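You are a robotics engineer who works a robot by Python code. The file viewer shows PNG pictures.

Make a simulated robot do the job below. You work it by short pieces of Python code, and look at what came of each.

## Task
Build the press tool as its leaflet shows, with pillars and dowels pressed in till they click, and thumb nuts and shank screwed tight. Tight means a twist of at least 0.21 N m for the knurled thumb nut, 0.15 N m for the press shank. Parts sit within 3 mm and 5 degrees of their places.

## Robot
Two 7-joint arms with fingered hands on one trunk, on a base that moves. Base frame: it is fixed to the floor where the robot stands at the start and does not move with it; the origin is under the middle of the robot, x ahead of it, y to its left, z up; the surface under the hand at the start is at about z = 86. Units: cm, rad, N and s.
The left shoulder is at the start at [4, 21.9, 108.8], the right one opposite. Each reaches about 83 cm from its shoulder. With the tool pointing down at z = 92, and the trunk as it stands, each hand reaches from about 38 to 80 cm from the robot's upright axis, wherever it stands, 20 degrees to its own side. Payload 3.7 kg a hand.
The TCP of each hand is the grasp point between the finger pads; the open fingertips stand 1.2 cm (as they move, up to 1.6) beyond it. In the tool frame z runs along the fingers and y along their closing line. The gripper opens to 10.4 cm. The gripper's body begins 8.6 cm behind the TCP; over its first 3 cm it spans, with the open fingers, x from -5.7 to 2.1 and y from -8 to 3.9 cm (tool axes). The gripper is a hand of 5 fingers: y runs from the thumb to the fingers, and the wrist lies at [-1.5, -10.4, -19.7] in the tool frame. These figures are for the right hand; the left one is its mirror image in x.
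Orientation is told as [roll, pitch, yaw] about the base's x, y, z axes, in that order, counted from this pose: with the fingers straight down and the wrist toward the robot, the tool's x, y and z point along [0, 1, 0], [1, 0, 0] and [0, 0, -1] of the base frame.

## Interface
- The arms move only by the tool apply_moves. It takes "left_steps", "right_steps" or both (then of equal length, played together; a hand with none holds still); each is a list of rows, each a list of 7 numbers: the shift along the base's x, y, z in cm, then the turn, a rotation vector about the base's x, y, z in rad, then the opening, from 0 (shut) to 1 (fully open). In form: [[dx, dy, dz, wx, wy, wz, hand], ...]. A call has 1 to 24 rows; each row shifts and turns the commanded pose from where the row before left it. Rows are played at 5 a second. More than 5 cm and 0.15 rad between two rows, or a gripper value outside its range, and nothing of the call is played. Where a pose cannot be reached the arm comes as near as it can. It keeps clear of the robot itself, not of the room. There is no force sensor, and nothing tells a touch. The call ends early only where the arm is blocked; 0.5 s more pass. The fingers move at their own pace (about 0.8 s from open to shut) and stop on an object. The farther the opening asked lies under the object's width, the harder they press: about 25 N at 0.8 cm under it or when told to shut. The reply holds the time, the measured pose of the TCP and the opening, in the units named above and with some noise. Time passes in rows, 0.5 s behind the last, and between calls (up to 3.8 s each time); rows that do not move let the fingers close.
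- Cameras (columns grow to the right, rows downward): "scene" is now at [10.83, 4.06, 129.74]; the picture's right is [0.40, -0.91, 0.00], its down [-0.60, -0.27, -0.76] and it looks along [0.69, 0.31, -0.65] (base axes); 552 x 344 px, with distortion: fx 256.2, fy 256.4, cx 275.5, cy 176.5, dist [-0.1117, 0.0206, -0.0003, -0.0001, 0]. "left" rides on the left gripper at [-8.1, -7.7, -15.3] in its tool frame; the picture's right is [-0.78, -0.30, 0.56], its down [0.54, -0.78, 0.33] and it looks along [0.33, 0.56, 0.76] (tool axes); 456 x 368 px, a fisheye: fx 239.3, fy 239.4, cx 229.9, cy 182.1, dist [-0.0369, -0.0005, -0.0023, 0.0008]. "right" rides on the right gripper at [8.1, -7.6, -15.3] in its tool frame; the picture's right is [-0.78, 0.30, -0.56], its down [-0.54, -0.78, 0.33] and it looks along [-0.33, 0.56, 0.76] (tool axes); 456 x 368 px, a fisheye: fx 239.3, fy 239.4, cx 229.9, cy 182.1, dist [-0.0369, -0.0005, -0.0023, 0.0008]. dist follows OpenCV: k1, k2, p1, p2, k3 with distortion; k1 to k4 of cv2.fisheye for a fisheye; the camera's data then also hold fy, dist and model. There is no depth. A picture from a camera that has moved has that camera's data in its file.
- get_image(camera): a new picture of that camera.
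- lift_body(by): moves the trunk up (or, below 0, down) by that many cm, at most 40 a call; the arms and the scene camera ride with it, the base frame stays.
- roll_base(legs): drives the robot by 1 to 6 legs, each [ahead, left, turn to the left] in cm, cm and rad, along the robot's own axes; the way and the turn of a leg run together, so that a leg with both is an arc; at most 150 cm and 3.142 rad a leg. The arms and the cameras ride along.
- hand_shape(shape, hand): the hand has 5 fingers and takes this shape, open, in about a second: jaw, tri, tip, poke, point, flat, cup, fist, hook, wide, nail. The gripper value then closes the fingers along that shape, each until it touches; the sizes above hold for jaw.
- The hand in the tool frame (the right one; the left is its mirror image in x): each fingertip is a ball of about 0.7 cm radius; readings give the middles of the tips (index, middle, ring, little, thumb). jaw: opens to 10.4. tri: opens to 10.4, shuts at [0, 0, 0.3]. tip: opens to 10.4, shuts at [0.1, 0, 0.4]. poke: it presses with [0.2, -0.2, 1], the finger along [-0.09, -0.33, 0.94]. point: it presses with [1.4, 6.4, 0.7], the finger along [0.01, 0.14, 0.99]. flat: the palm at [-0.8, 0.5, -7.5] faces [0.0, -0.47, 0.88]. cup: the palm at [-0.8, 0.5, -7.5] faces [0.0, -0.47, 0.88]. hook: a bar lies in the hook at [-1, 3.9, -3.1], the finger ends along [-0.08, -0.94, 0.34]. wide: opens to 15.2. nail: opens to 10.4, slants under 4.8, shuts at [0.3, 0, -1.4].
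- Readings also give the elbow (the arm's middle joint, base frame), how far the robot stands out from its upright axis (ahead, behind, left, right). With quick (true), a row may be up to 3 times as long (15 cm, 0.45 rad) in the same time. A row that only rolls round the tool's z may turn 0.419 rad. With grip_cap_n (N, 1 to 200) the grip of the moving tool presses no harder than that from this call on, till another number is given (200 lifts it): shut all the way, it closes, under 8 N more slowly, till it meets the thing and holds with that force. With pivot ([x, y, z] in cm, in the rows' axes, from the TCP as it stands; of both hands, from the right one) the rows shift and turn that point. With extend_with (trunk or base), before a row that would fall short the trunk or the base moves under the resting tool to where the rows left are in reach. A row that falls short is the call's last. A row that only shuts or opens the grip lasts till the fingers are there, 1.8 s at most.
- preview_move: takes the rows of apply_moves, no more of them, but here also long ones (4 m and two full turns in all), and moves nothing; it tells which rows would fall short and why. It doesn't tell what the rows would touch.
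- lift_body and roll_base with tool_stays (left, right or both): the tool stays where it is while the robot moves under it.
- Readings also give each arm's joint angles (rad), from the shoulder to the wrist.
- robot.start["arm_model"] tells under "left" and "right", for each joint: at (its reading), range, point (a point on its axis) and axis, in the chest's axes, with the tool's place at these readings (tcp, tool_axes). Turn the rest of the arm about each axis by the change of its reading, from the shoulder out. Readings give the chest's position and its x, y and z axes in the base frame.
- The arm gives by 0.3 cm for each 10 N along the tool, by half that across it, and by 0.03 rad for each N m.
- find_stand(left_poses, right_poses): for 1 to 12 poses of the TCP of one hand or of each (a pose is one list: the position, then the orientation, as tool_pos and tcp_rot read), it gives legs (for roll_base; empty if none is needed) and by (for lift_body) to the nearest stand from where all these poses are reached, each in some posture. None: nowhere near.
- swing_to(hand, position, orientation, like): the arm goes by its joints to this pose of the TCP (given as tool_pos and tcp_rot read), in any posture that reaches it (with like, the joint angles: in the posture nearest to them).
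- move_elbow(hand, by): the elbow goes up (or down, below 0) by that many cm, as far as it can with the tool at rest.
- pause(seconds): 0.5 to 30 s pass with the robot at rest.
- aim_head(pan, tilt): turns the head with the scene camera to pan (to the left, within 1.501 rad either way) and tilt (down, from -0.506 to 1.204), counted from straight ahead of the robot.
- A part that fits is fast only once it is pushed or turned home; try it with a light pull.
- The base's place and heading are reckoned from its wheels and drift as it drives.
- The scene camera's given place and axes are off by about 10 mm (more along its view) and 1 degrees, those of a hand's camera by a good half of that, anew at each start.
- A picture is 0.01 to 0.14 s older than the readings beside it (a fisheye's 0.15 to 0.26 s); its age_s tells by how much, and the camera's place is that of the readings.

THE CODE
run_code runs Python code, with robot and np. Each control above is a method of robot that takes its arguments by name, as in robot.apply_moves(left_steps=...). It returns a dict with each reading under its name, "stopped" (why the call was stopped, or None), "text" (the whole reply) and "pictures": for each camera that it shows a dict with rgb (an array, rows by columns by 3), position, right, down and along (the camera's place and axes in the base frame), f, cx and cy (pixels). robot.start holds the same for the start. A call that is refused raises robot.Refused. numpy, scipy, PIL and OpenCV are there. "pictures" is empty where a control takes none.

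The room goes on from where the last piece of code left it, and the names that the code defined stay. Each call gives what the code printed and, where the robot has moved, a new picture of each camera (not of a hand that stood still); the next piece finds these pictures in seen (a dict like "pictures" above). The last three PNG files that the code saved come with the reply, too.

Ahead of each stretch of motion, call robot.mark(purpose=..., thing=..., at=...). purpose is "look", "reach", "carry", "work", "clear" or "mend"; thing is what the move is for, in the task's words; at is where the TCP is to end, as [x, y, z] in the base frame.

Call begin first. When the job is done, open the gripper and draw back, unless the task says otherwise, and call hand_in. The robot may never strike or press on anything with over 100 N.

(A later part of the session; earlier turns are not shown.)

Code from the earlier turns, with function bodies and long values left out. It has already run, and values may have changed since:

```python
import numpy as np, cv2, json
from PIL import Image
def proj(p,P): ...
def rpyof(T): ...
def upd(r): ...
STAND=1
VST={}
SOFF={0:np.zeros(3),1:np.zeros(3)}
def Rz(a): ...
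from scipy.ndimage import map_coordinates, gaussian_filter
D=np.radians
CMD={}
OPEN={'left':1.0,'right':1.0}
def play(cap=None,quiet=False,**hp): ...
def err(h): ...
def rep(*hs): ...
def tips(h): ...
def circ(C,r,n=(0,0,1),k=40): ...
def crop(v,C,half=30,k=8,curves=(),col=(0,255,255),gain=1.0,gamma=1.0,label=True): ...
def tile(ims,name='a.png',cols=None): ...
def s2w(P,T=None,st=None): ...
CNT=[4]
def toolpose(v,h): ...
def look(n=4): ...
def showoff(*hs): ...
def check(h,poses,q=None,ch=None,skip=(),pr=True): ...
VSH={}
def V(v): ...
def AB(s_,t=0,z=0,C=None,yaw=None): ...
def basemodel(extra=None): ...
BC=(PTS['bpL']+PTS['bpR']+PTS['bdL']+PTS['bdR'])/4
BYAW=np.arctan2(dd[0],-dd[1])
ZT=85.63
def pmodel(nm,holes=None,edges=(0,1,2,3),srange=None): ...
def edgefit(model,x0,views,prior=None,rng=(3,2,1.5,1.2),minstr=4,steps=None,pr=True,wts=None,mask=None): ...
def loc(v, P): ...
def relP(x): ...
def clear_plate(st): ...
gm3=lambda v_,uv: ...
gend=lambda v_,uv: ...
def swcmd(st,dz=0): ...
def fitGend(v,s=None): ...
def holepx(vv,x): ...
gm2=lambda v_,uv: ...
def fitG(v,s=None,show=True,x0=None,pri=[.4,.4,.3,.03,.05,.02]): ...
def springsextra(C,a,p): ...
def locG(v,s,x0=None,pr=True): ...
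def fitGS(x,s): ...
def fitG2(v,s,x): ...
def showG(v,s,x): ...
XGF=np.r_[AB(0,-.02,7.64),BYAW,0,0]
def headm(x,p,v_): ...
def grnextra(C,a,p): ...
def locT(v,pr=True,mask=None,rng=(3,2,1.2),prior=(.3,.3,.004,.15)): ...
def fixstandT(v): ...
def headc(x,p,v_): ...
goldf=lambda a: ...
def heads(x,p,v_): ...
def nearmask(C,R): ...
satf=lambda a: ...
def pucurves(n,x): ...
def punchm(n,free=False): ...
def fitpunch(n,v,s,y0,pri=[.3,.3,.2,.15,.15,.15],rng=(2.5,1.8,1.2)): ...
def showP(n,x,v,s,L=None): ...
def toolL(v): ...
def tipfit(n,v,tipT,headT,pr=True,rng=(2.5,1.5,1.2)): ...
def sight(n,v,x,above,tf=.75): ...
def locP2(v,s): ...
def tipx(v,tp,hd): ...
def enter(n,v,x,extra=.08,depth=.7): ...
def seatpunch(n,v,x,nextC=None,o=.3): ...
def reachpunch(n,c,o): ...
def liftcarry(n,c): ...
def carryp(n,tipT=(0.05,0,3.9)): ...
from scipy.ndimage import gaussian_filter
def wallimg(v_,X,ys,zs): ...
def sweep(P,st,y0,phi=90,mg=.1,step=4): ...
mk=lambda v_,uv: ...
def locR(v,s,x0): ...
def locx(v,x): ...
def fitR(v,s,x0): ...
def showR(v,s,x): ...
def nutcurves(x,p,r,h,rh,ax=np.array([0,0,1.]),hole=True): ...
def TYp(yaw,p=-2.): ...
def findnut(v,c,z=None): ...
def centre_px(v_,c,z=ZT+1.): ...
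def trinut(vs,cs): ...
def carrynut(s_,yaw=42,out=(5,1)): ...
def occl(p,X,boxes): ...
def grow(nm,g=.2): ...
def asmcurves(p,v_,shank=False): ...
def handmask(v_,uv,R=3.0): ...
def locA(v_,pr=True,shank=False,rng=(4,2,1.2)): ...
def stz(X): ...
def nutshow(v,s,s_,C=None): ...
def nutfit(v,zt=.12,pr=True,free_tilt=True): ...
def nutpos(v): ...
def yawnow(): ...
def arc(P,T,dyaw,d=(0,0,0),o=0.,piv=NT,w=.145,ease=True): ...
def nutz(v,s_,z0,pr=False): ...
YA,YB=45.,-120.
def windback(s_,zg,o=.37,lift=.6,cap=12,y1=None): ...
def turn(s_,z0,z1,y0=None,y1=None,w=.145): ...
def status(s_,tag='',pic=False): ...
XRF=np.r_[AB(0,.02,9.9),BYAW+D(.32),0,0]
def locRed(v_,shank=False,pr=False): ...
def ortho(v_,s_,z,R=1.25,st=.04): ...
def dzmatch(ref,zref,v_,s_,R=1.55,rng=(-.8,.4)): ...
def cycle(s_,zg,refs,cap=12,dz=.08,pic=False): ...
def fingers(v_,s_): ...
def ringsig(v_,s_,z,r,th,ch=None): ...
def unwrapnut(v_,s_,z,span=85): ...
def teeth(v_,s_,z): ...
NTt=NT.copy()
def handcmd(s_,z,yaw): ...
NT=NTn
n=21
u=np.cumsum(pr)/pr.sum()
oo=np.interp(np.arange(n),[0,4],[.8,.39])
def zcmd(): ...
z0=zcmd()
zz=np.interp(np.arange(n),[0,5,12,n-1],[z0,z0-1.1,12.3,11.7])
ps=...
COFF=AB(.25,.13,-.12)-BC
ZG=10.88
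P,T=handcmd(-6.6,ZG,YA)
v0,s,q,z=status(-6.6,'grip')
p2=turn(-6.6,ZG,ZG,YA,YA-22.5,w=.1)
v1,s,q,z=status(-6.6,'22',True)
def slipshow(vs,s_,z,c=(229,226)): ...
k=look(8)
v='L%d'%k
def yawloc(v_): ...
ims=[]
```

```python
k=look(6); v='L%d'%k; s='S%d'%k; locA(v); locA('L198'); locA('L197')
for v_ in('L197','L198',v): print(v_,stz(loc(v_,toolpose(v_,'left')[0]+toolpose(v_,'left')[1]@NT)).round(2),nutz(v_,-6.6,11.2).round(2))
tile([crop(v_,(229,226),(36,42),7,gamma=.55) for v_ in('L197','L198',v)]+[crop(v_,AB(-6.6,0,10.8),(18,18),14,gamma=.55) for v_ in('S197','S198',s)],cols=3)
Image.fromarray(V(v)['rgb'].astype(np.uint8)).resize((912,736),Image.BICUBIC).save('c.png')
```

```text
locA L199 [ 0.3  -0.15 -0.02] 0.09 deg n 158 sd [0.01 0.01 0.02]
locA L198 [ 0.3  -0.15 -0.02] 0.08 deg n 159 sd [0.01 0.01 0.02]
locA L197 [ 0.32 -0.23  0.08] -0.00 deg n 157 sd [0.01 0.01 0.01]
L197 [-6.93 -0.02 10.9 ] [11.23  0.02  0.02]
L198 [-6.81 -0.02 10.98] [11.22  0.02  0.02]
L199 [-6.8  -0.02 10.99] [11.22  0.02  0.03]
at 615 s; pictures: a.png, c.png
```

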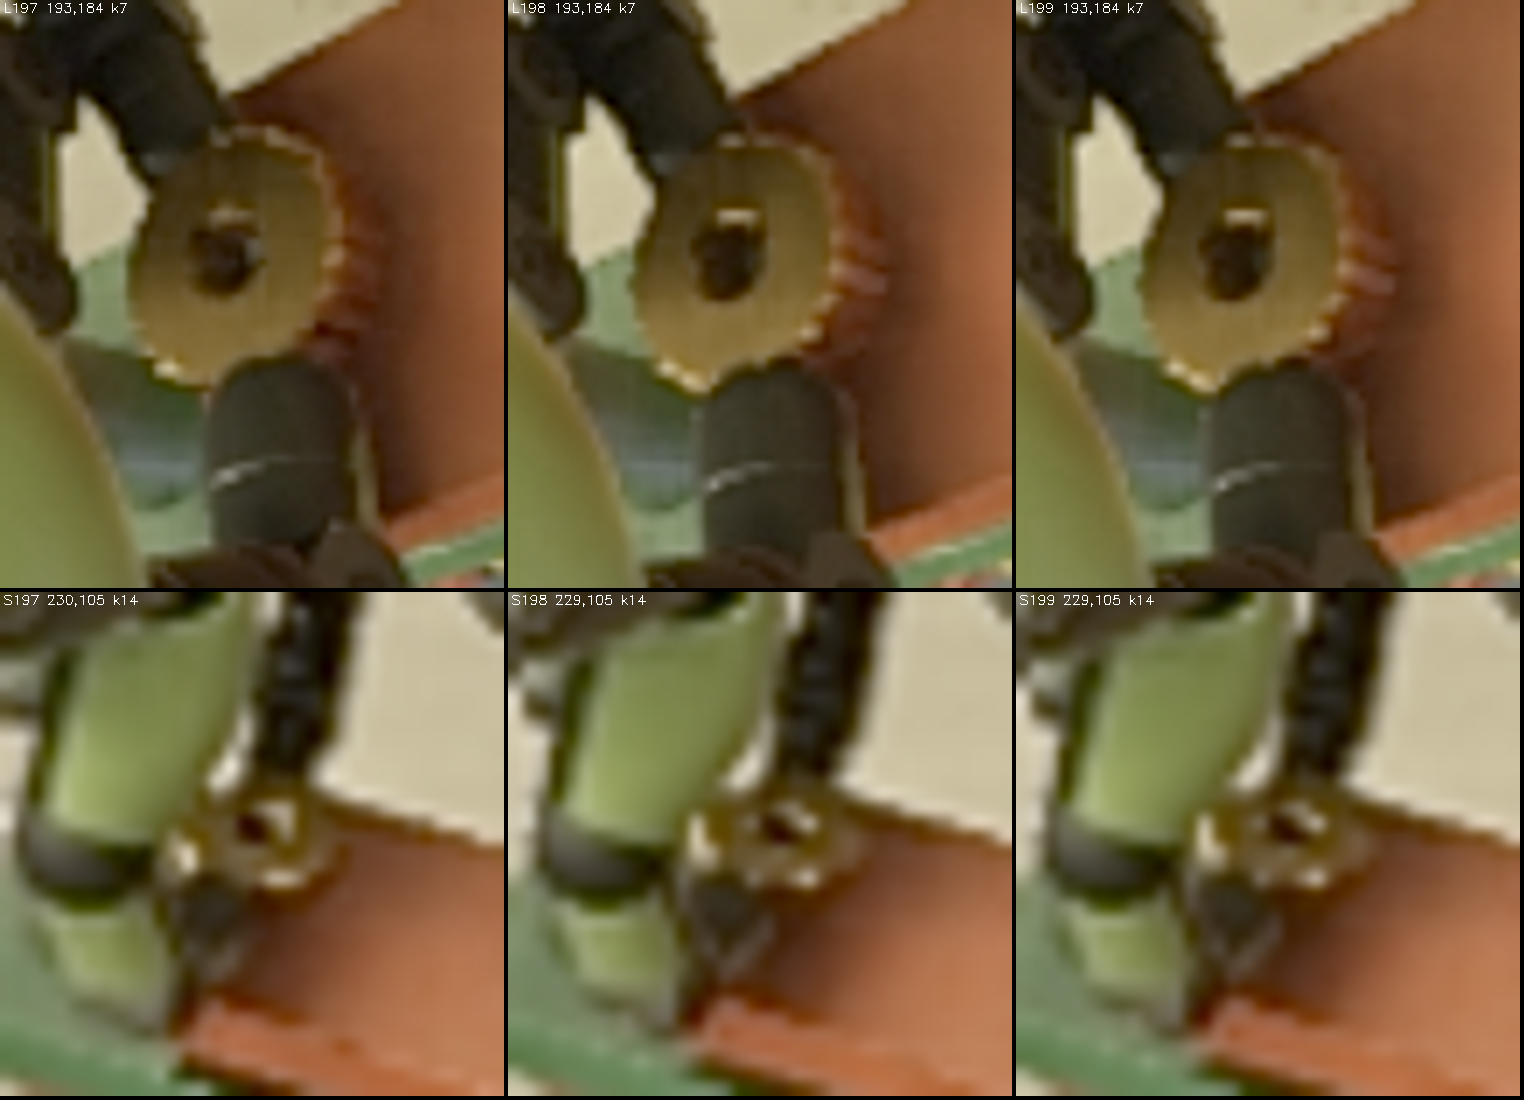

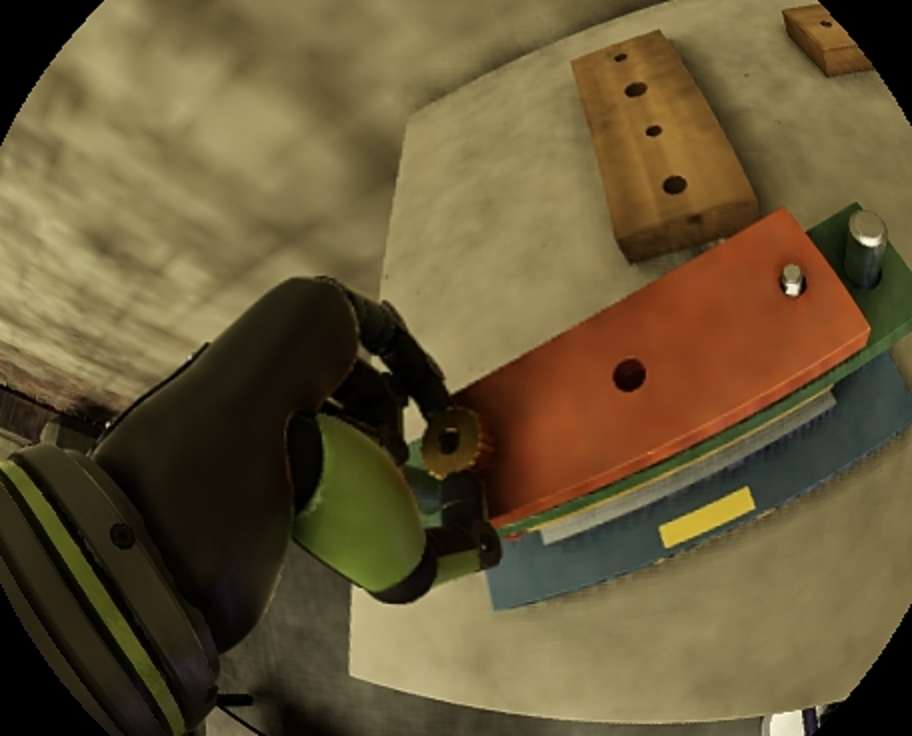

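```python
cand=[]
for v_ in VST:
    try: p=V(v_)
    except Exception as e: continue
    for nm,N_ in(('A',np.array([47.78,10.17,ZT+.7])),('B',np.array([40.25,12.7,ZT+.7]))):
        if nm=='B' and int(''.join(ch for ch in v_ if ch.isdigit()) or 0)>161: continue
        d=N_-p['position']; dist=np.linalg.norm(d); el=np.degrees(np.arcsin(-d[2]/dist))
        if d@p['along']<.25*dist: continue
        uv=proj(p,N_); H_,W_=p['rgb'].shape[:2]
        if 15<uv[0]<W_-15 and 15<uv[1]<H_-15 and dist<55:
            px=np.asarray(p['rgb'],float)[int(uv[1])-3:int(uv[1])+4,int(uv[0])-3:int(uv[0])+4].mean((0,1))
            if px[0]>1.8*px[2] and px[0]>px[1]*1.15: cand.append((round(el),round(dist),v_,nm,N_))
cand.sort(key=lambda a:a[0]+.3*a[1]); print([c[:4] for c in cand[:24]])
up=np.array([0,0,1.])
tile([crop(c[2],c[4],(14,13),12,lambda p:[circ(np.r_[c[4][:2],ZT],1.4)],gamma=.55) for c in cand[:5]]+[crop(c[2],c[4],(14,13),12,gamma=.55) for c in cand[:10]],cols=5)
```

```text
[(17, 54, 'L103', 'A'), (17, 54, 'L105', 'A'), (17, 54, 'L106', 'A'), (17, 54, 'L107', 'A'), (17, 54, 'L108', 'A'), (17, 54, 'L109', 'A'), (17, 54, 'L110', 'A'), (18, 51, 'L105', 'B'), (18, 51, 'L106', 'B'), (18, 51, 'L107', 'B'), (18, 51, 'L108', 'B'), (18, 51, 'L109', 'B'), (18, 51, 'L110', 'B'), (18, 52, 'L114', 'B'), (18, 52, 'L115', 'B'), (19, 51, 'L103', 'B'), (19, 54, 'L104', 'A'), (20, 51, 'L104', 'B'), (20, 51, 'L112', 'B'), (20, 51, 'L113', 'B'), (19, 55, 'L111', 'A'), (19, 55, 'L112', 'A'), (19, 55, 'L113', 'A'), (20, 52, 'L111', 'B')]
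at 615 s; pictures: a.png
```

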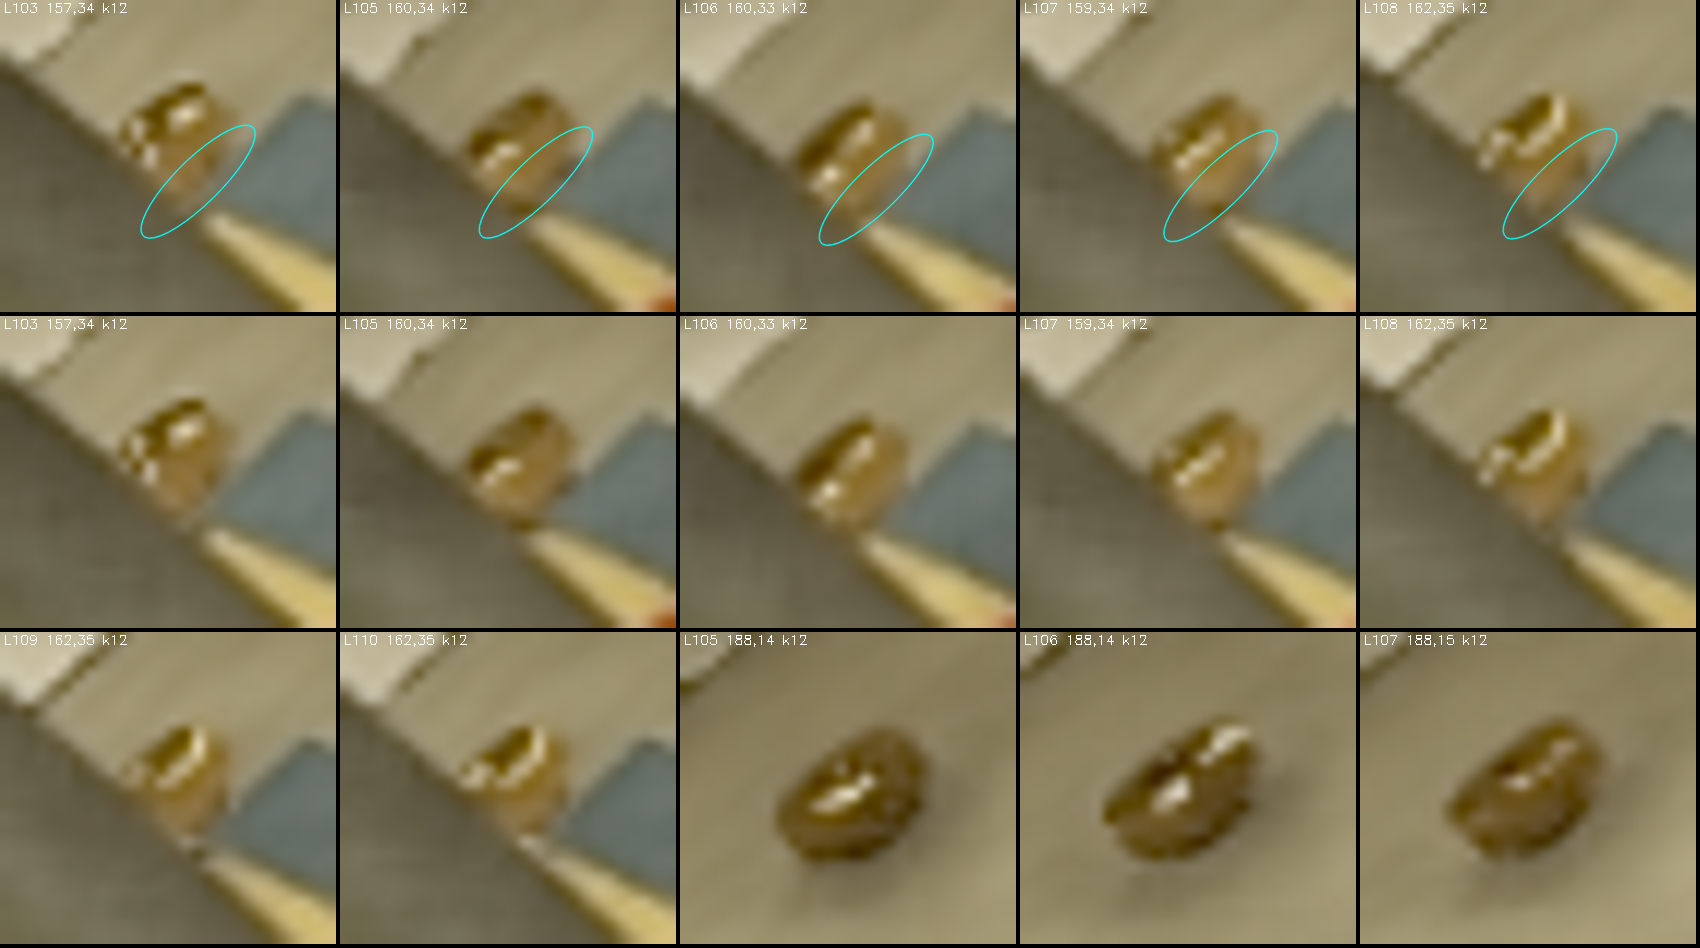

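```python
Bv=[c[2] for c in cand if c[3]=='B' and c[0]<=20]; print(Bv)
def side(v_,C,st=.025):
    p=V(v_); d=C-p['position']; d/=np.linalg.norm(d); r=np.cross(d,[0,0,1]); r/=np.linalg.norm(r); u_=np.cross(r,d); g=np.arange(-2.6,2.6,st); A,B=np.meshgrid(g,-g)
    uv=proj(p,C+A.reshape(-1,1)*r+B.reshape(-1,1)*u_); im=np.asarray(p['rgb'],float); return np.stack([map_coordinates(im[...,c],[uv[:,1],uv[:,0]],order=3) for c in range(3)],-1).reshape(len(g),len(g),3)
acc=[]
for v_ in Bv:
    C=np.array([40.25,12.7,ZT+.7]); I=side(v_,C); sat=(I[...,0]-I[...,2])/np.maximum(I[...,0],1); m=np.clip((sat-.45)/.15,0,1); yy,xx=np.mgrid[:len(m),:len(m)]
    cy,cx=(m*yy).sum()/m.sum(),(m*xx).sum()/m.sum(); M=np.float32([[1,0,104-cx],[0,1,104-cy]]); acc.append(cv2.warpAffine(I.astype(np.float32),M,(208,208),borderMode=cv2.BORDER_REPLICATE))
A=np.mean(acc,0); A2=np.clip(A+1.2*(A-gaussian_filter(A,(8,8,0))),0,255)
def up_(I): 
    im=cv2.resize((255*(I/255)**.55).astype(np.uint8),None,fx=4,fy=4,interpolation=cv2.INTER_CUBIC)
    for t in np.arange(-2,2.1,.5): cv2.line(im,(0,int(416+t*160)),(25,int(416+t*160)),(255,255,255)); cv2.line(im,(int(416+t*160),0),(int(416+t*160),25),(255,255,255))
    return im
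tile([up_(A),up_(A2)])
```

```text
['L105', 'L106', 'L107', 'L108', 'L109', 'L110', 'L114', 'L115', 'L103', 'L104', 'L112', 'L113', 'L111']
code280:11: RuntimeWarning: invalid value encountered in power
  im=cv2.resize((255*(I/255)**.55).astype(np.uint8),None,fx=4,fy=4,interpolation=cv2.INTER_CUBIC)
code280:11: RuntimeWarning: invalid value encountered in cast
  im=cv2.resize((255*(I/255)**.55).astype(np.uint8),None,fx=4,fy=4,interpolation=cv2.INTER_CUBIC)
at 615 s; pictures: a.png
```

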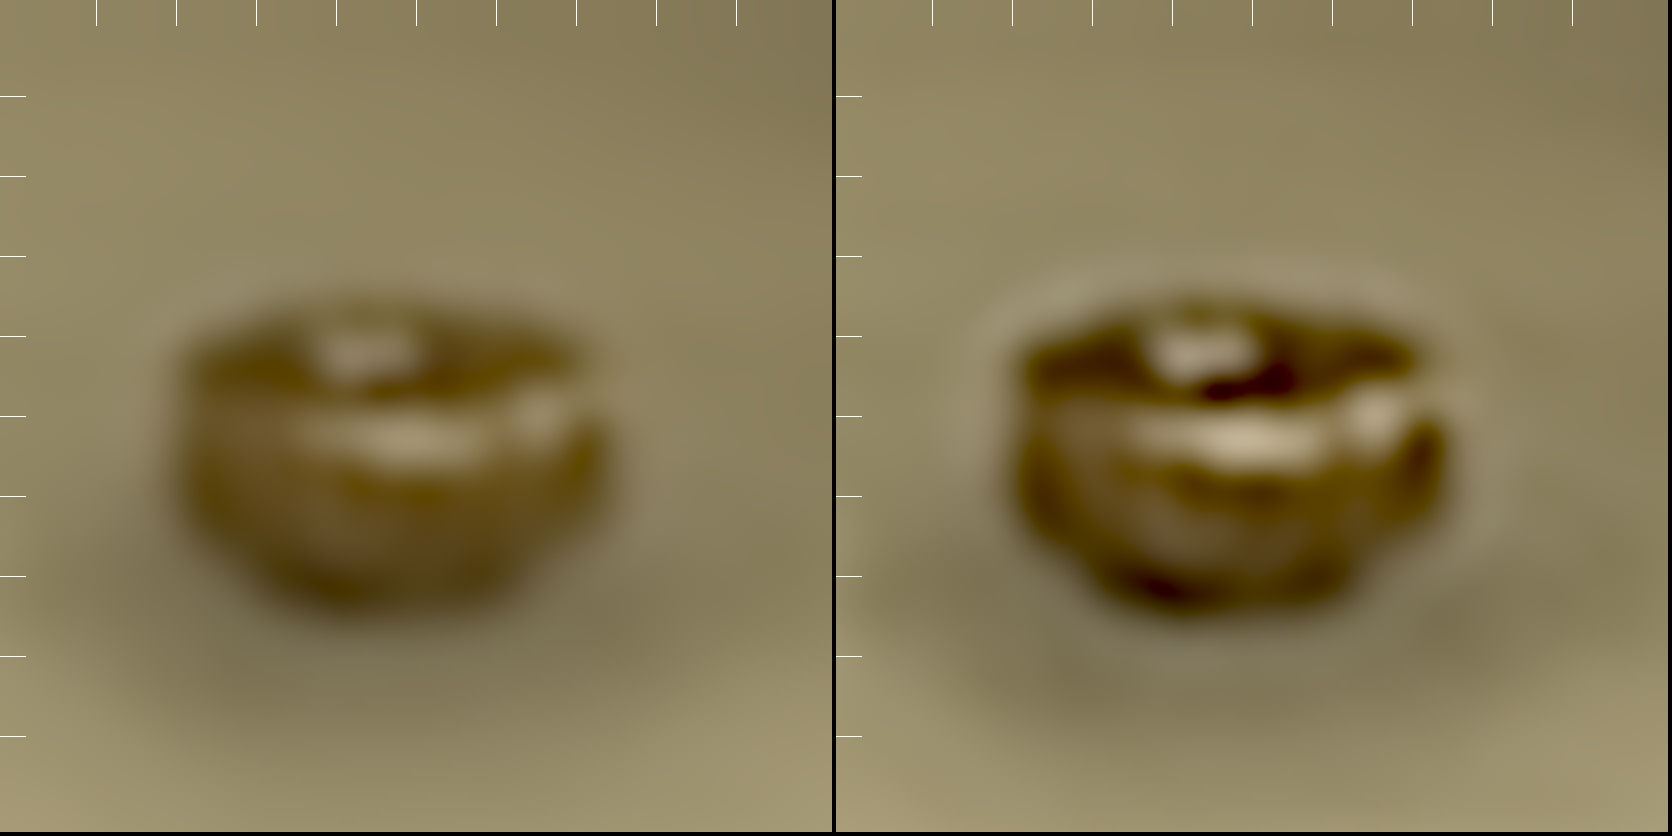

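```python
def lag(v_): return np.degrees(rpyof(toolpose(v_,'left')[1])[2])-yawnow()
P,T=CMD['left']; ps=arc(P,T,-47.5,AB(.2,0,-.05)-BC,piv=NT,w=.12); COFF=COFF+AB(.2,0,0)-BC; ZG-=.05
play(left=ps+ps[-1:]*2,quiet=True); v1,s,q,z=status(-6.6,'-25'); locRed(v1); print('lag cam %.2f'%lag(v1),'reading',np.degrees(err('left')[1]))
P,T=CMD['left']; ps=arc(P,T,-7.5,piv=NT,w=.07); play(left=ps+ps[-1:]*2,quiet=True); v2,s,q,z=status(-6.6,'-32',True); locRed(v2); print('lag cam %.2f'%lag(v2),'reading',np.degrees(err('left')[1]))
slipshow(['L199',v1,v2],-6.6,11.2)
```

```text
-25 L200 t617 yaw -24.87 (cmd -25.0) hand [-6.74  0.1  10.99] cmd [-6.15  0.13 10.71] | nut top 11.17 | w 1.97 tips [[-0.3, 1.66, -1.33], [0.85, -0.17, -5.89], [-0.11, -1.83, -1.52]]
lag cam 0.07 reading [-0.11 -0.25  0.12]
-32 L201 t618 yaw -32.10 (cmd -32.5) hand [-6.76  0.15 11.02] cmd [-6.15  0.13 10.71] | nut top 11.31 | w 1.94 tips [[-0.3, 1.66, -1.33], [0.85, -0.17, -5.89], [-0.27, -1.86, -1.52]]
lag cam 0.44 reading [-0.05 -0.3   0.52]
teeth (world deg mod 15) [(7.0, 5.7), (7.2, 3.8), (3.7, 8.9)]
at 618 s; pictures: scene, left, a.png, b.png
```

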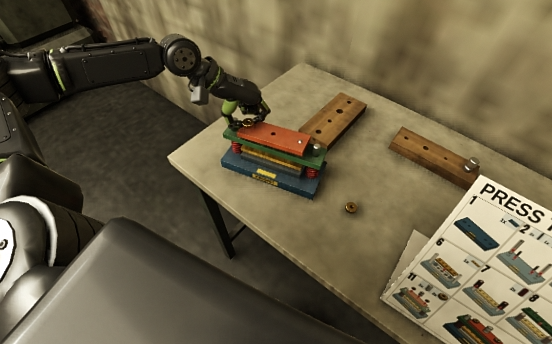

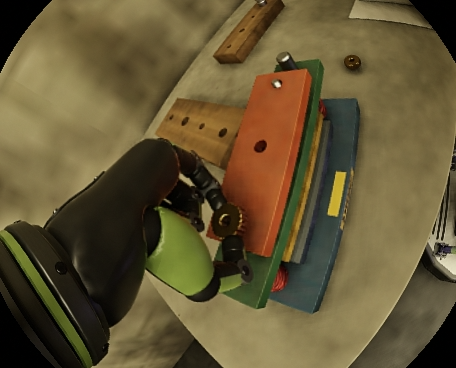

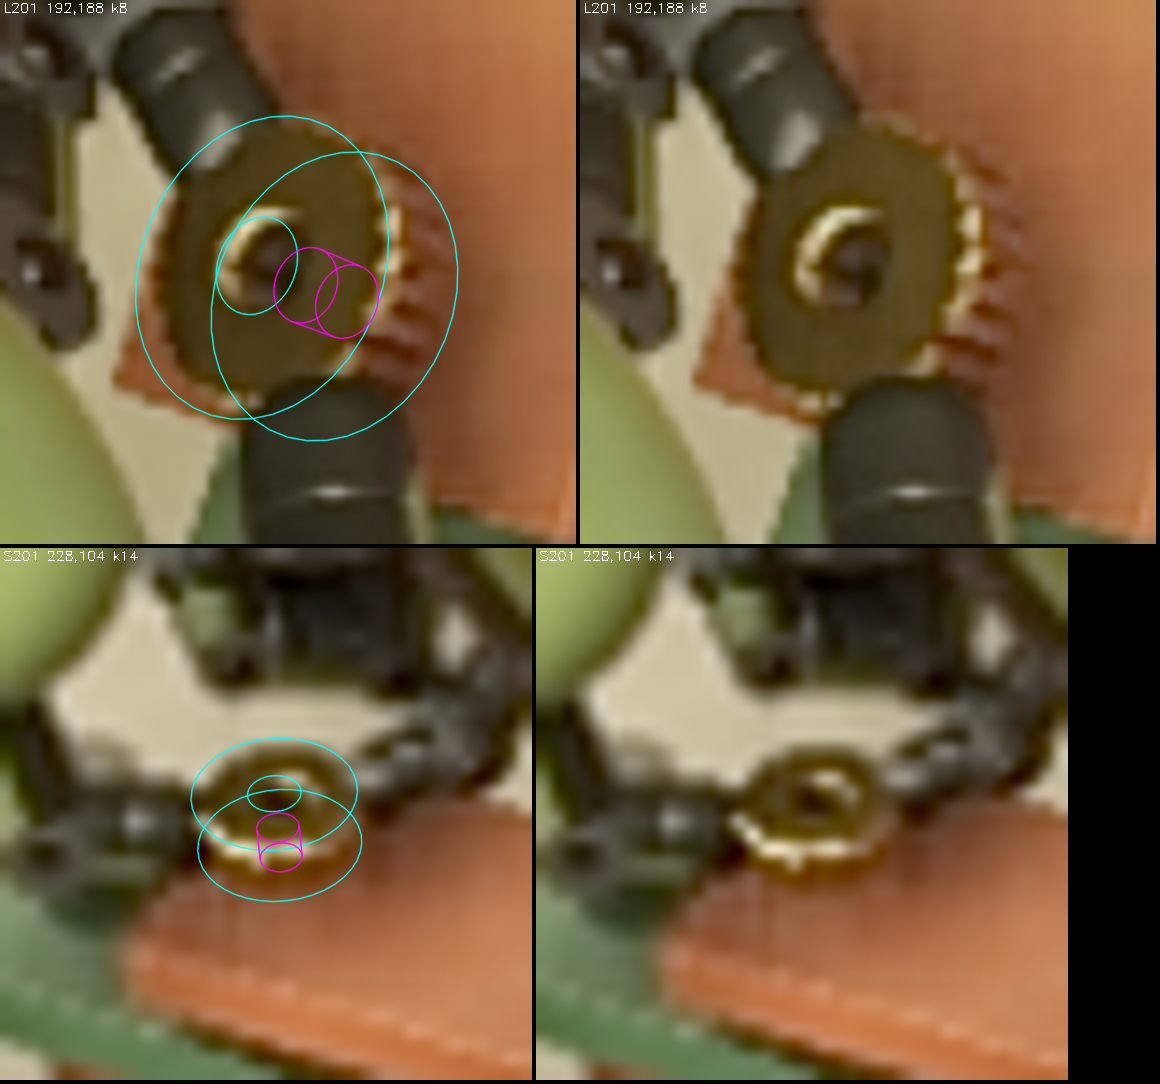

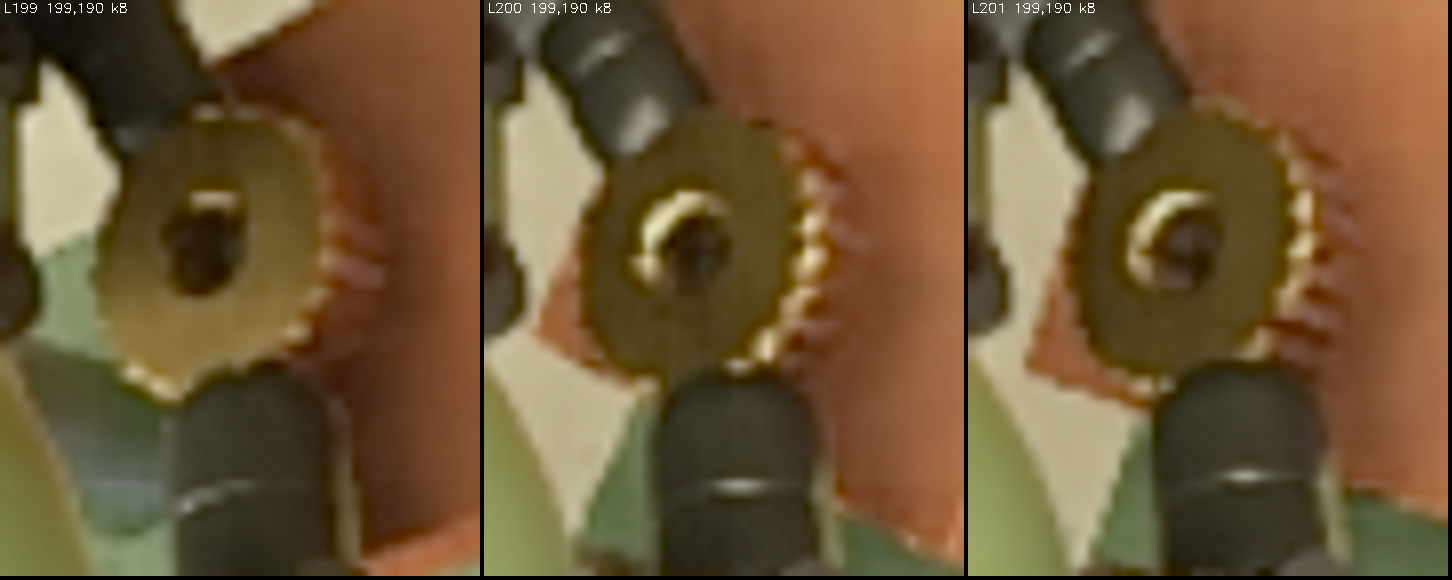

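```python
P,T=CMD['left']; play(left=[(P,T,.39),(P,T,.39)],quiet=True); v3,s,q,z=status(-6.6,'open'); print('lag cam %.2f'%lag(v3),'reading',np.degrees(err('left')[1]),'yawloc',yawloc('L201'),yawloc(v3))
cm=stz(s2w(CMD['left'][0]+CMD['left'][1]@NT)); print('cmd-hand',cm-q)
locRed(v3); slipshow(['L200','L201',v3],-6.6,11.2)
```

```text
open L202 t620 yaw -32.45 (cmd -32.5) hand [-6.38 -0.09 10.91] cmd [-6.15  0.13 10.71] | nut top 11.23 | w 4.19 tips [[-0.14, 2.73, -1.38], [0.85, -0.4, -4.77], [-0.12, -2.93, -1.53]]
lag cam -0.02 reading [ 0.15 -0.08  0.12] yawloc -32.087700424088126 -32.418501208455645
cmd-hand [ 0.23  0.22 -0.2 ]
teeth (world deg mod 15) [(7.2, 3.8), (8.5, 7.9), (4.3, 6.1)]
at 620 s; pictures: scene, left, b.png
```

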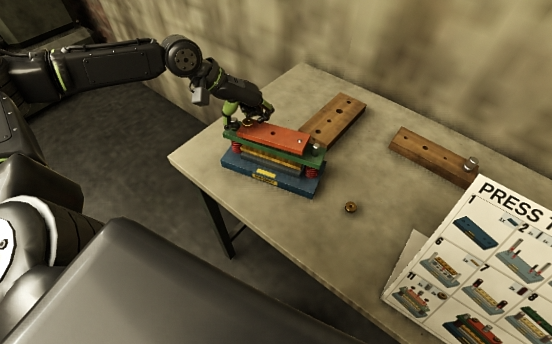

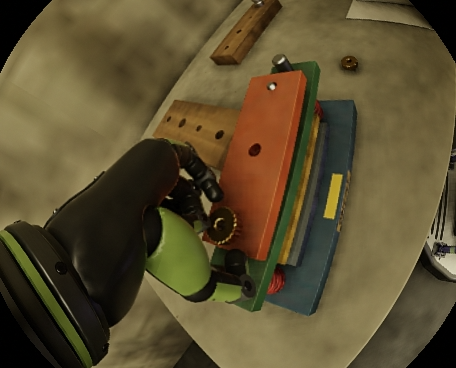

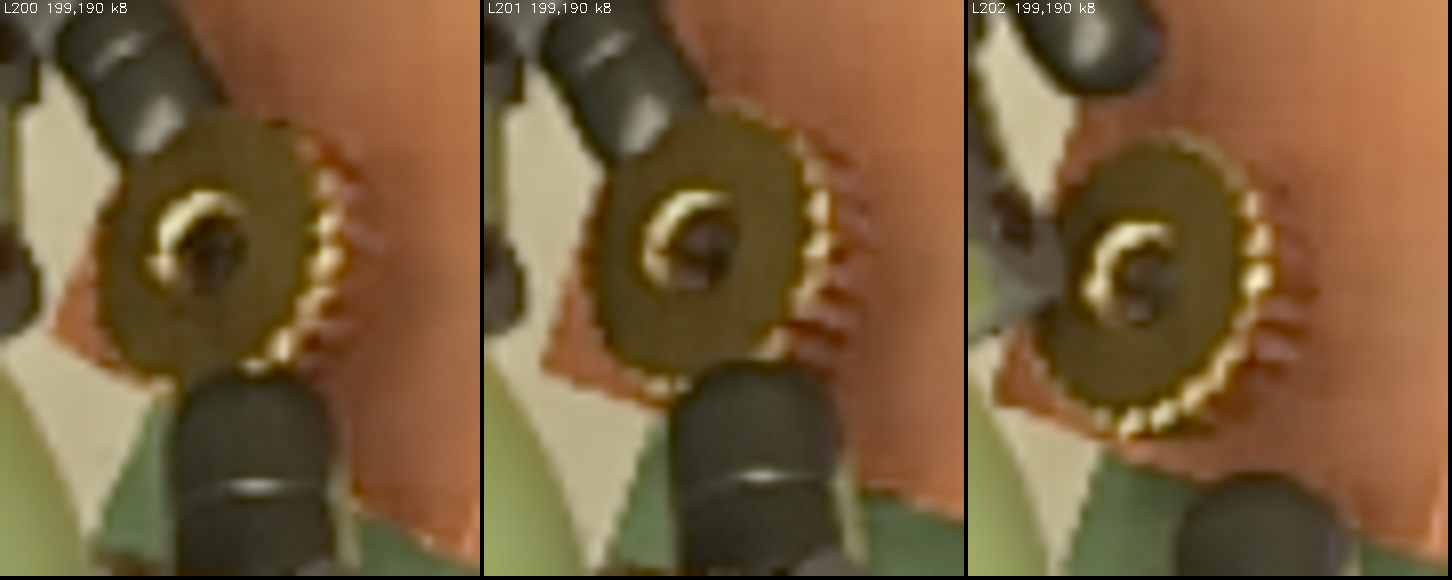

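```python
NT=np.array([-.45,-.06,-1.45]); COFF=AB(.23,.2,-.2)-BC; ZG=10.85
def windback(s_,zg,o=.39,lift=.5,y1=None,close=False):
    P,T=CMD['left']; y0=yawnow(); y1=YA if y1 is None else y1; z0=zcmd(); zh=max(z0,zg+lift)
    ps=[] if abs(OPEN['left']-o)<.01 else [(P,T,o)]
    n=int(np.ceil(D(y1-y0)/.145))+1; pr=np.ones(n); pr[[0,-1]]=.5; u=np.cumsum(pr)/pr.sum()
    for i,f in enumerate(u):
        z=z0+(zh-z0)*min(1,(i+1)/2) if i<n-3 else zh+(zg-zh)*(i-n+4)/3
        ps.append(handcmd(s_,z,y0+(y1-y0)*f)+(o,))
    return ps+[ps[-1][:2]+((0.,) if close else (o,))]
def lagrep(v_): return 'lag cam %.2f reading %.2f loc %.2f'%(lag(v_),np.degrees(err('left')[1][2]),yawloc(v_)-yawnow())
play(left=windback(-6.6,ZG),quiet=True); v,s,q,z=status(-6.6,'open'); print(lagrep(v))
d=AB(-6.6-q[0],-q[1],ZG-q[2])-BC; print('residual',stz(BC+d))
if np.linalg.norm(d)>.08: COFF=COFF+d
P,T=handcmd(-6.6,ZG,YA); play(left=[(P,T,.39)]+[(P,T,0.)]*5,cap=200,quiet=True); v0,s,q,z=status(-6.6,'grip'); print(lagrep(v0)); locRed(v0); vs=[v0]
for y0_,y1_ in((45,37.5),(37.5,30)):
    p2=turn(-6.6,ZG,ZG,y0_,y1_,w=.07); play(left=p2+p2[-1:]*2,quiet=True); v1,s,q,z=status(-6.6,str(y1_)); print(lagrep(v1)); locRed(v1); vs.append(v1)
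slipshow(vs,-6.6,11.2)
```

```text
open L203 t622 yaw 43.94 (cmd 45.0) hand [-6.53  0.02 10.93] cmd [-6.37  0.2  10.65] | nut top 11.13 | w 4.19 tips [[-0.14, 2.73, -1.38], [0.94, -0.39, -4.67], [-0.12, -2.93, -1.53]]
lag cam -0.06 reading -0.04 loc -1.13
residual [-0.07 -0.02 -0.08]
grip L204 t625 yaw 44.95 (cmd 45.0) hand [-7.24 -0.32 10.71] cmd [-6.44  0.18 10.57] | nut top 11.24 | w 1.51 tips [[-0.33, 1.41, -1.53], [0.79, -0.27, -5.76], [-0.14, -1.52, -1.59]]
lag cam 0.26 reading 0.19 loc -0.06
37.5 L205 t626 yaw 38.73 (cmd 37.5) hand [-7.7  -0.3  10.68] cmd [-6.44  0.18 10.57] | nut top 11.11 | w 0.56 tips [[-0.4, 0.75, -1.5], [0.87, -0.18, -5.74], [0.11, -0.58, -1.89]]
lag cam 1.04 reading 1.16 loc 0.93
30 L206 t627 yaw 30.96 (cmd 30.0) hand [-7.93  0.23 10.72] cmd [-6.44  0.18 10.57] | nut top 11.14 | w 0.00 tips [[-0.43, 0.53, -1.37], [0.87, -0.18, -5.74], [0.08, -0.28, -1.72]]
lag cam 0.95 reading 1.03 loc 0.97
teeth (world deg mod 15) [(11.4, 5.0), (2.6, 6.0), (9.0, 1.9)]
at 627 s; pictures: scene, right, left, b.png
```

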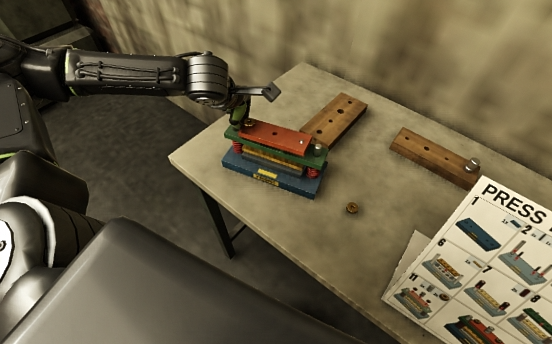

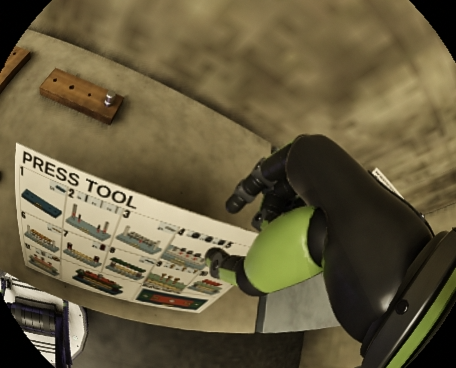

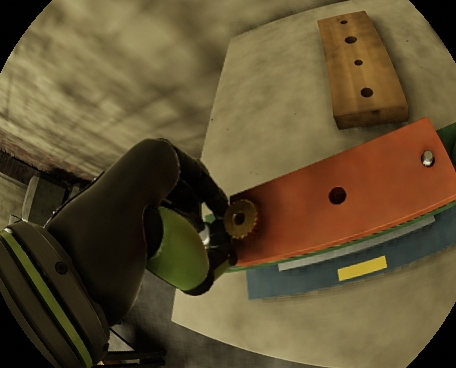

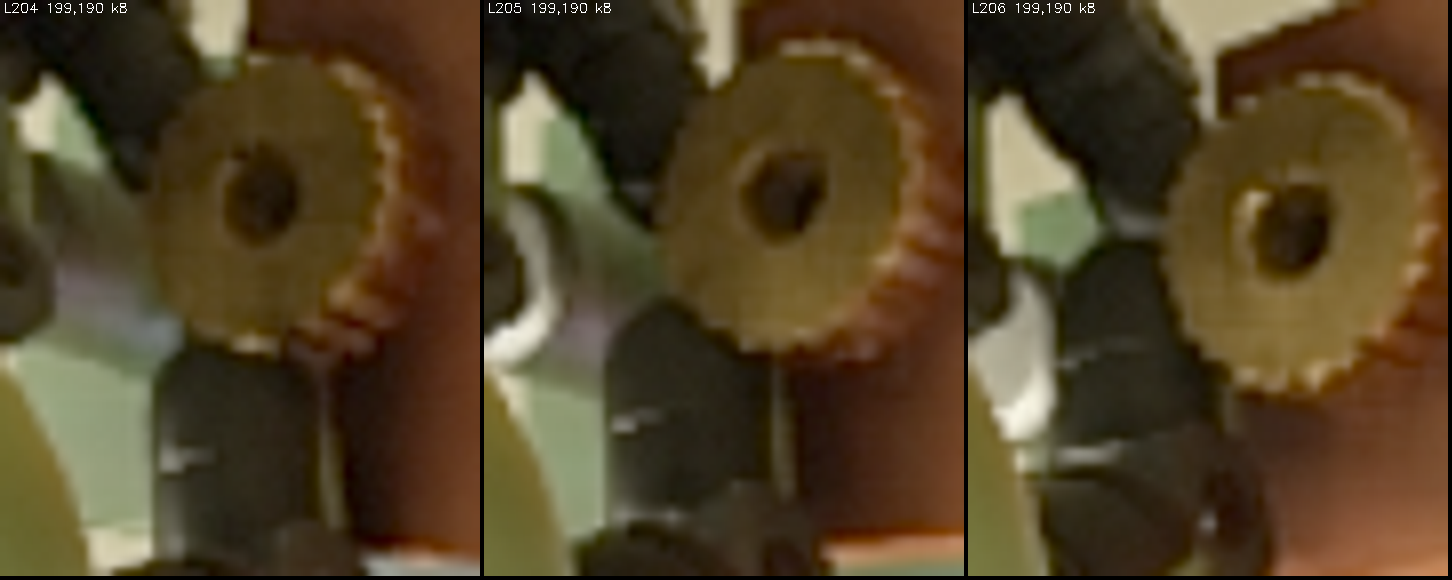

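```python
robot.mark(purpose='mend',thing='knurled thumb nut',at=[float(a) for a in AB(-6.6,0,11.5)])
P,T=CMD['left']; play(left=[(P,T,.2),(P,T,.42),(P,T,.42),(P+[0,0,.6],T,.42)],quiet=True); v,s,q,z=status(-6.6,'open',True); print(lagrep(v)); rep('left')
for v_ in('S161','S195','S204','S205','S206',s): locA(v_)
for v_ in('L195','L204','L206',v): locA(v_)
xr_=edgefit(pmodel('red',holes=[1]),XRF,[v,s],prior=[.2,.2,.2,.02,.02,.02],rng=(1.5,1.2),mask=handmask); print(relP(xr_))
```

```text
open L207 t629 yaw 29.83 (cmd 30.0) hand [-6.65  0.   11.29] cmd [-6.44  0.18 11.17] | nut top 11.12 | w 4.48 tips [[-0.09, 2.88, -1.37], [0.89, -0.32, -4.71], [-0.13, -3.06, -1.48]]
lag cam -0.13 reading -0.05 loc -0.18
t629.4 left [42.78, 40.01, 98.54] rpy [-0.06 -1.55 30.83] err [-0.16  0.02  0.4 ] [-0.03 -0.07 -0.05] w 4.48 elb [9.33, 53.4, 123.64] q [1.83, 1.19, -1.98, 2.19, 0.87, -1.23, 1.45] chestz 120.86
locA S161 [ 0.07 -0.02 -0.04] 0.06 deg n 176 sd [0.04 0.04 0.06]
locA S195 [ 0.04 -0.05  0.02] 0.09 deg n 180 sd [0.04 0.04 0.06]
locA S204 [ 0.06 -0.03 -0.02] 0.07 deg n 177 sd [0.04 0.04 0.06]
locA S205 [ 0.07 -0.03 -0.03] 0.04 deg n 178 sd [0.04 0.04 0.06]
locA S206 [ 0.1   0.02 -0.11] 0.09 deg n 179 sd [0.04 0.04 0.06]
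locA S207 [ 0.03 -0.04  0.01] 0.14 deg n 177 sd [0.04 0.04 0.06]
locA L195 [ 0.14 -0.09  0.16] 0.45 deg n 111 sd [0.01 0.01 0.02]
locA L204 [0.1  0.09 0.04] 0.31 deg n 108 sd [0.01 0.01 0.02]
locA L206 [ 0.18 -0.11  0.07] -0.02 deg n 140 sd [0.01 0.01 0.02]
locA L207 [ 0.2  -0.13  0.18] 0.05 deg n 146 sd [0.01 0.01 0.02]
edgefit L207 n61 med0.12 S207 n61 med0.11 sd [0.009, 0.01, 0.018, 0.002, 0.004, 0.006]
('s -0.00 t -0.08 z 10.05 yaw -0.10 tilt', array([-1.54, -0.32]))
at 629 s; pictures: scene, right, left, a.png
```

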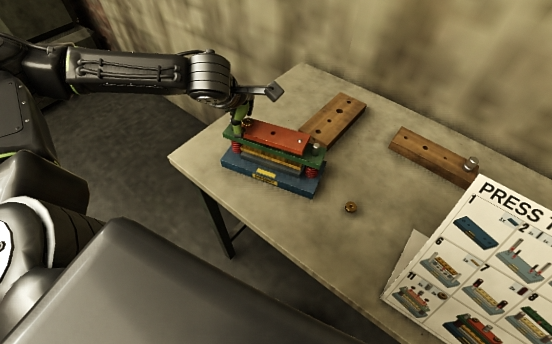

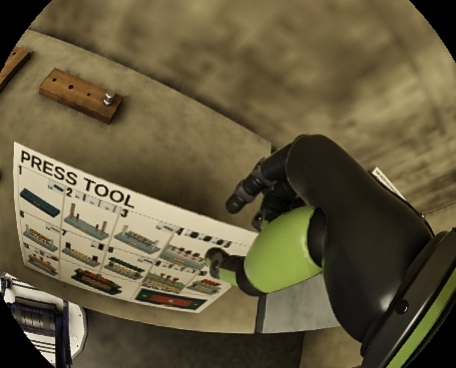

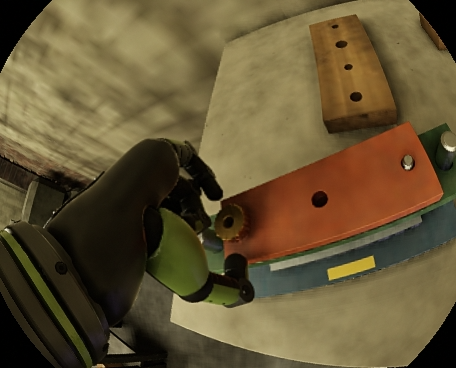

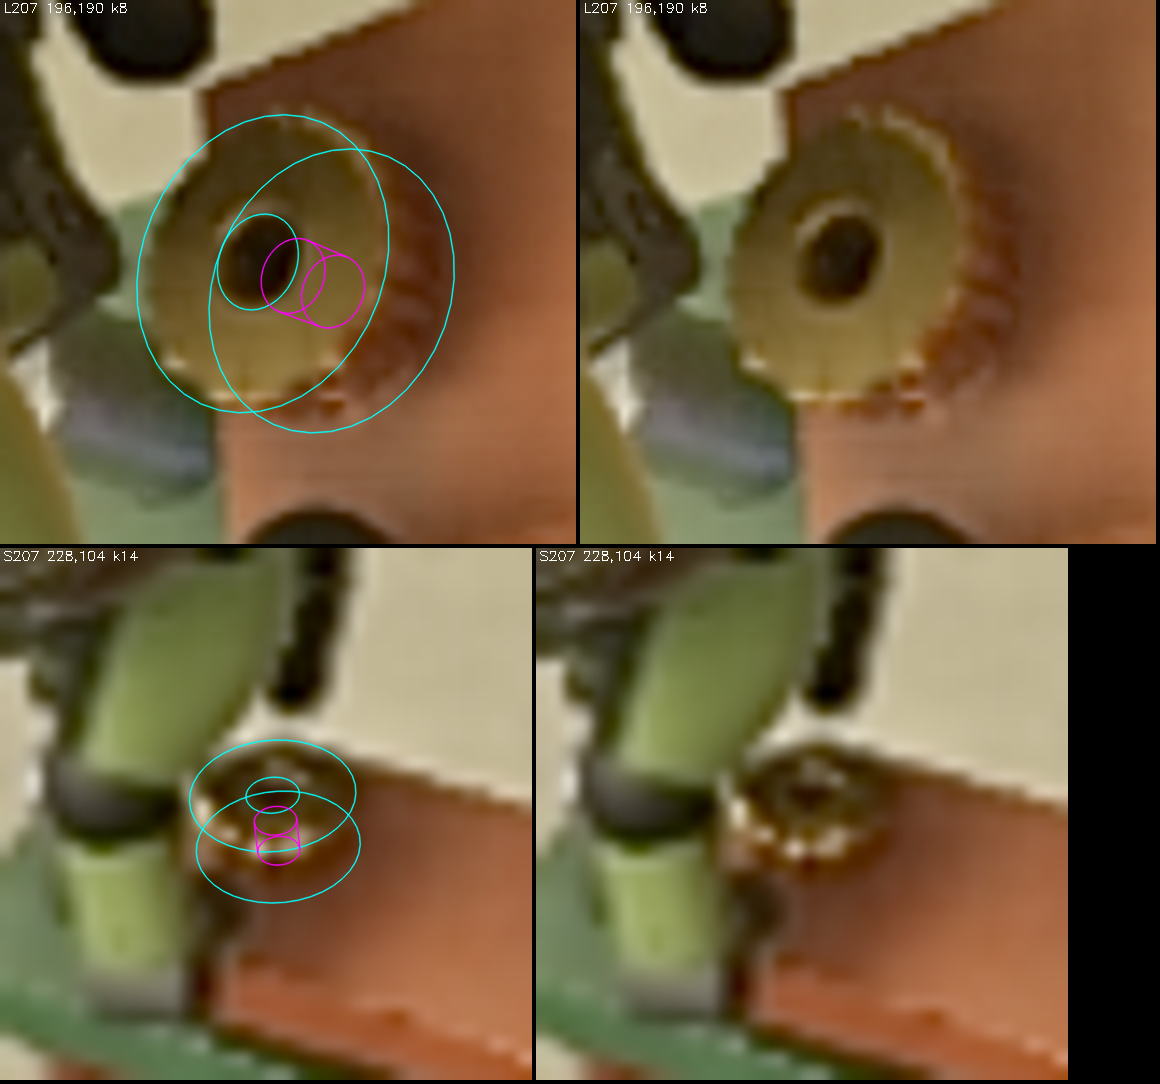

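```python
def redtilt(k_,pr=True):
    v_,s_='L%d'%k_,'S%d'%k_
    for w_ in(v_,s_):
        VSH.pop(w_,None); p=V(w_); bm=basemodel(None)(np.zeros(3),p,w_); gr=grnextra(BC,BYAW,p); cs=[]
        for cc_,bx in((bm,[(XRF+[0,0,.2,0,0,0],(8.5,3.05,1.9)),(XGF,grow('grn')),(np.r_[AB(0,0,3.7),BYAW,0,0],(8.4,2.95,3.7))]),(gr,[(XRF+[0,0,.2,0,0,0],(8.5,3.05,1.9))])):
            for c in cc_:
                ok=~occl(p,c,bx)
                for run in np.split(np.arange(len(c)),np.where(np.diff(ok*1)!=0)[0]+1):
                    if ok[run[0]] and len(run)>2: cs.append(c[run])
        x=edgefit(lambda x,p,vv:[(c-BC)@Rz(x[2]).T+BC+[x[0],x[1],x[3]] for c in cs],np.zeros(4),[w_],prior=(.3,.3,.003,.2),rng=(4,2,1.2),minstr=6,pr=False,mask=handmask); VSH[w_]=(np.r_[x[:2],x[3]],x[2],BC.copy())
    m=pmodel('red',holes=[1]); f=lambda y:np.r_[AB(y[0],y[1],y[2]),BYAW+y[3],y[4],0]
    y=edgefit(lambda y,p,vv:m(f(y),p,vv),[0,0,9.95,0,0],[s_],prior=[.06,.06,.2,.01,.03],rng=(1.5,1.2),mask=handmask,pr=False)
    y2=edgefit(lambda y,p,vv:m(f(y),p,vv),[0,0,9.95,0,0],[v_,s_],prior=[.06,.06,.2,.01,.03],rng=(2,1.5,1.2),mask=handmask,pr=False)
    if pr: print(k_,'scene z %.2f tilt %.2f | both z %.2f tilt %.2f s %.2f t %.2f'%(y[2],np.degrees(y[4]),y2[2],np.degrees(y2[4]),y2[0],y2[1]))
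    return y,y2
for k_ in(161,166,176,186,188,190,191,194,195,196,197,199,200,201,202,203,204,207): redtilt(k_)
tile([crop('S%d'%k_,AB(6.6,0,10),(16,14),12,gamma=.7) for k_ in(161,190,195,199,202,203,207)]+[crop('L%d'%k_,AB(6.6,0,10),(16,14),12,gamma=.7) for k_ in(161,190,195,199,202,203,207)],cols=7)
```

```text
161 scene z 9.97 tilt -1.30 | both z 9.97 tilt -0.60 s -0.02 t 0.01
166 scene z 9.93 tilt -0.85 | both z 9.95 tilt 0.49 s 0.07 t -0.01
176 scene z 9.93 tilt -0.74 | both z 9.97 tilt -0.05 s 0.08 t 0.00
186 scene z 9.92 tilt -0.62 | both z 9.99 tilt -0.06 s 0.07 t -0.00
188 scene z 9.94 tilt -0.77 | both z 9.96 tilt -0.27 s 0.07 t 0.02
190 scene z 9.92 tilt -0.75 | both z 9.94 tilt 0.16 s 0.06 t 0.01
191 scene z 9.93 tilt -0.83 | both z 9.93 tilt -0.29 s 0.08 t 0.04
194 scene z 10.02 tilt -1.80 | both z 10.14 tilt -1.37 s 0.11 t -0.05
195 scene z 10.01 tilt -1.95 | both z 10.12 tilt -1.98 s 0.10 t -0.02
196 scene z 9.94 tilt -1.41 | both z 10.02 tilt -1.39 s 0.08 t -0.00
197 scene z 9.91 tilt -1.26 | both z 9.99 tilt -0.69 s 0.03 t -0.07
199 scene z 9.90 tilt -1.22 | both z 9.98 tilt -0.99 s 0.02 t -0.11
200 scene z 9.96 tilt -1.80 | both z 10.09 tilt -1.73 s 0.02 t -0.14
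201 scene z 9.96 tilt -1.95 | both z 10.11 tilt -1.90 s 0.01 t -0.17
202 scene z 10.01 tilt -2.22 | both z 10.08 tilt -2.58 s -0.01 t -0.10
203 scene z 9.99 tilt -2.34 | both z 10.16 tilt -2.39 s 0.01 t -0.11
204 scene z 9.96 tilt -1.79 | both z 10.14 tilt -2.20 s 0.06 t -0.09
207 scene z 9.98 tilt -1.76 | both z 10.08 tilt -1.62 s 0.01 t -0.10
at 629 s; pictures: none, as the robot has not moved
```

```python
robot.mark(purpose='mend',thing='knurled thumb nut',at=[float(a) for a in AB(-6.6,0,11.3)])
P,T=CMD['left']; play(left=[(P+[0,0,1.6],T,.45),(P+[0,0,3.2],T,.45)],quiet=True)
upd(robot.hand_shape(shape='tri',hand='left')); OPEN['left']=1.0
NT=NTt.copy(); PIT=-2.; COFF=AB(.24,.2,-.15)-BC
def windto(s_,zg,y1,o=.37,lift=.6,o0=None):
    P,T=CMD['left']; y0=yawnow(); z0=zcmd(); zh=zg+lift; o0=OPEN['left'] if o0 is None else o0
    ps=[(P,T,o)] if o0<o-.01 else []
    n=int(np.ceil(D(abs(y1-y0))/.145))+1; pr=np.ones(n); pr[[0,-1]]=.5; u=np.cumsum(pr)/pr.sum()
    zz=np.interp(np.arange(n),[-1,1 if z0<zh else n*.55,n-4,n-1],[z0,zh,zh,zg]); oo=np.interp(np.arange(n),[-1,3],[max(o0,o),o])
    ps+=[handcmd(s_,z_,y0+(y1-y0)*f)+(o_,) for f,z_,o_ in zip(u,zz,oo)]
    return ps+ps[-1:]
print(zcmd()); ps=windto(-6.6,11.3,-100); check('left',ps,skip=('studL',)); play(left=ps,quiet=True); v,s,q,z=status(-6.6,'open',True); redtilt(CNT[0])
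```

```text
12.951179729582663
left 18 rows; clear: leaf 30.6(cam,0), pilL 4.6(hand,17) | margin 0.32 j4 | end q [ 1.67  0.95 -1.79  1.31  2.34 -1.52 -1.7 ] phi 98 elb [ 17.  51. 122.] miss 0.0
open L208 t635 yaw -99.30 (cmd -100.0) hand [-6.52  0.04 11.47] cmd [-6.36  0.2  11.15] | nut top 11.29 | w 3.74 tips [[-0.94, 2.64, 0.46], [0.86, 2.64, 0.34], [-0.01, -2.71, 0.3]]
208 scene z 9.99 tilt -1.84 | both z 10.13 tilt -1.92 s 0.02 t -0.11
at 635 s; pictures: scene, left, a.png
```

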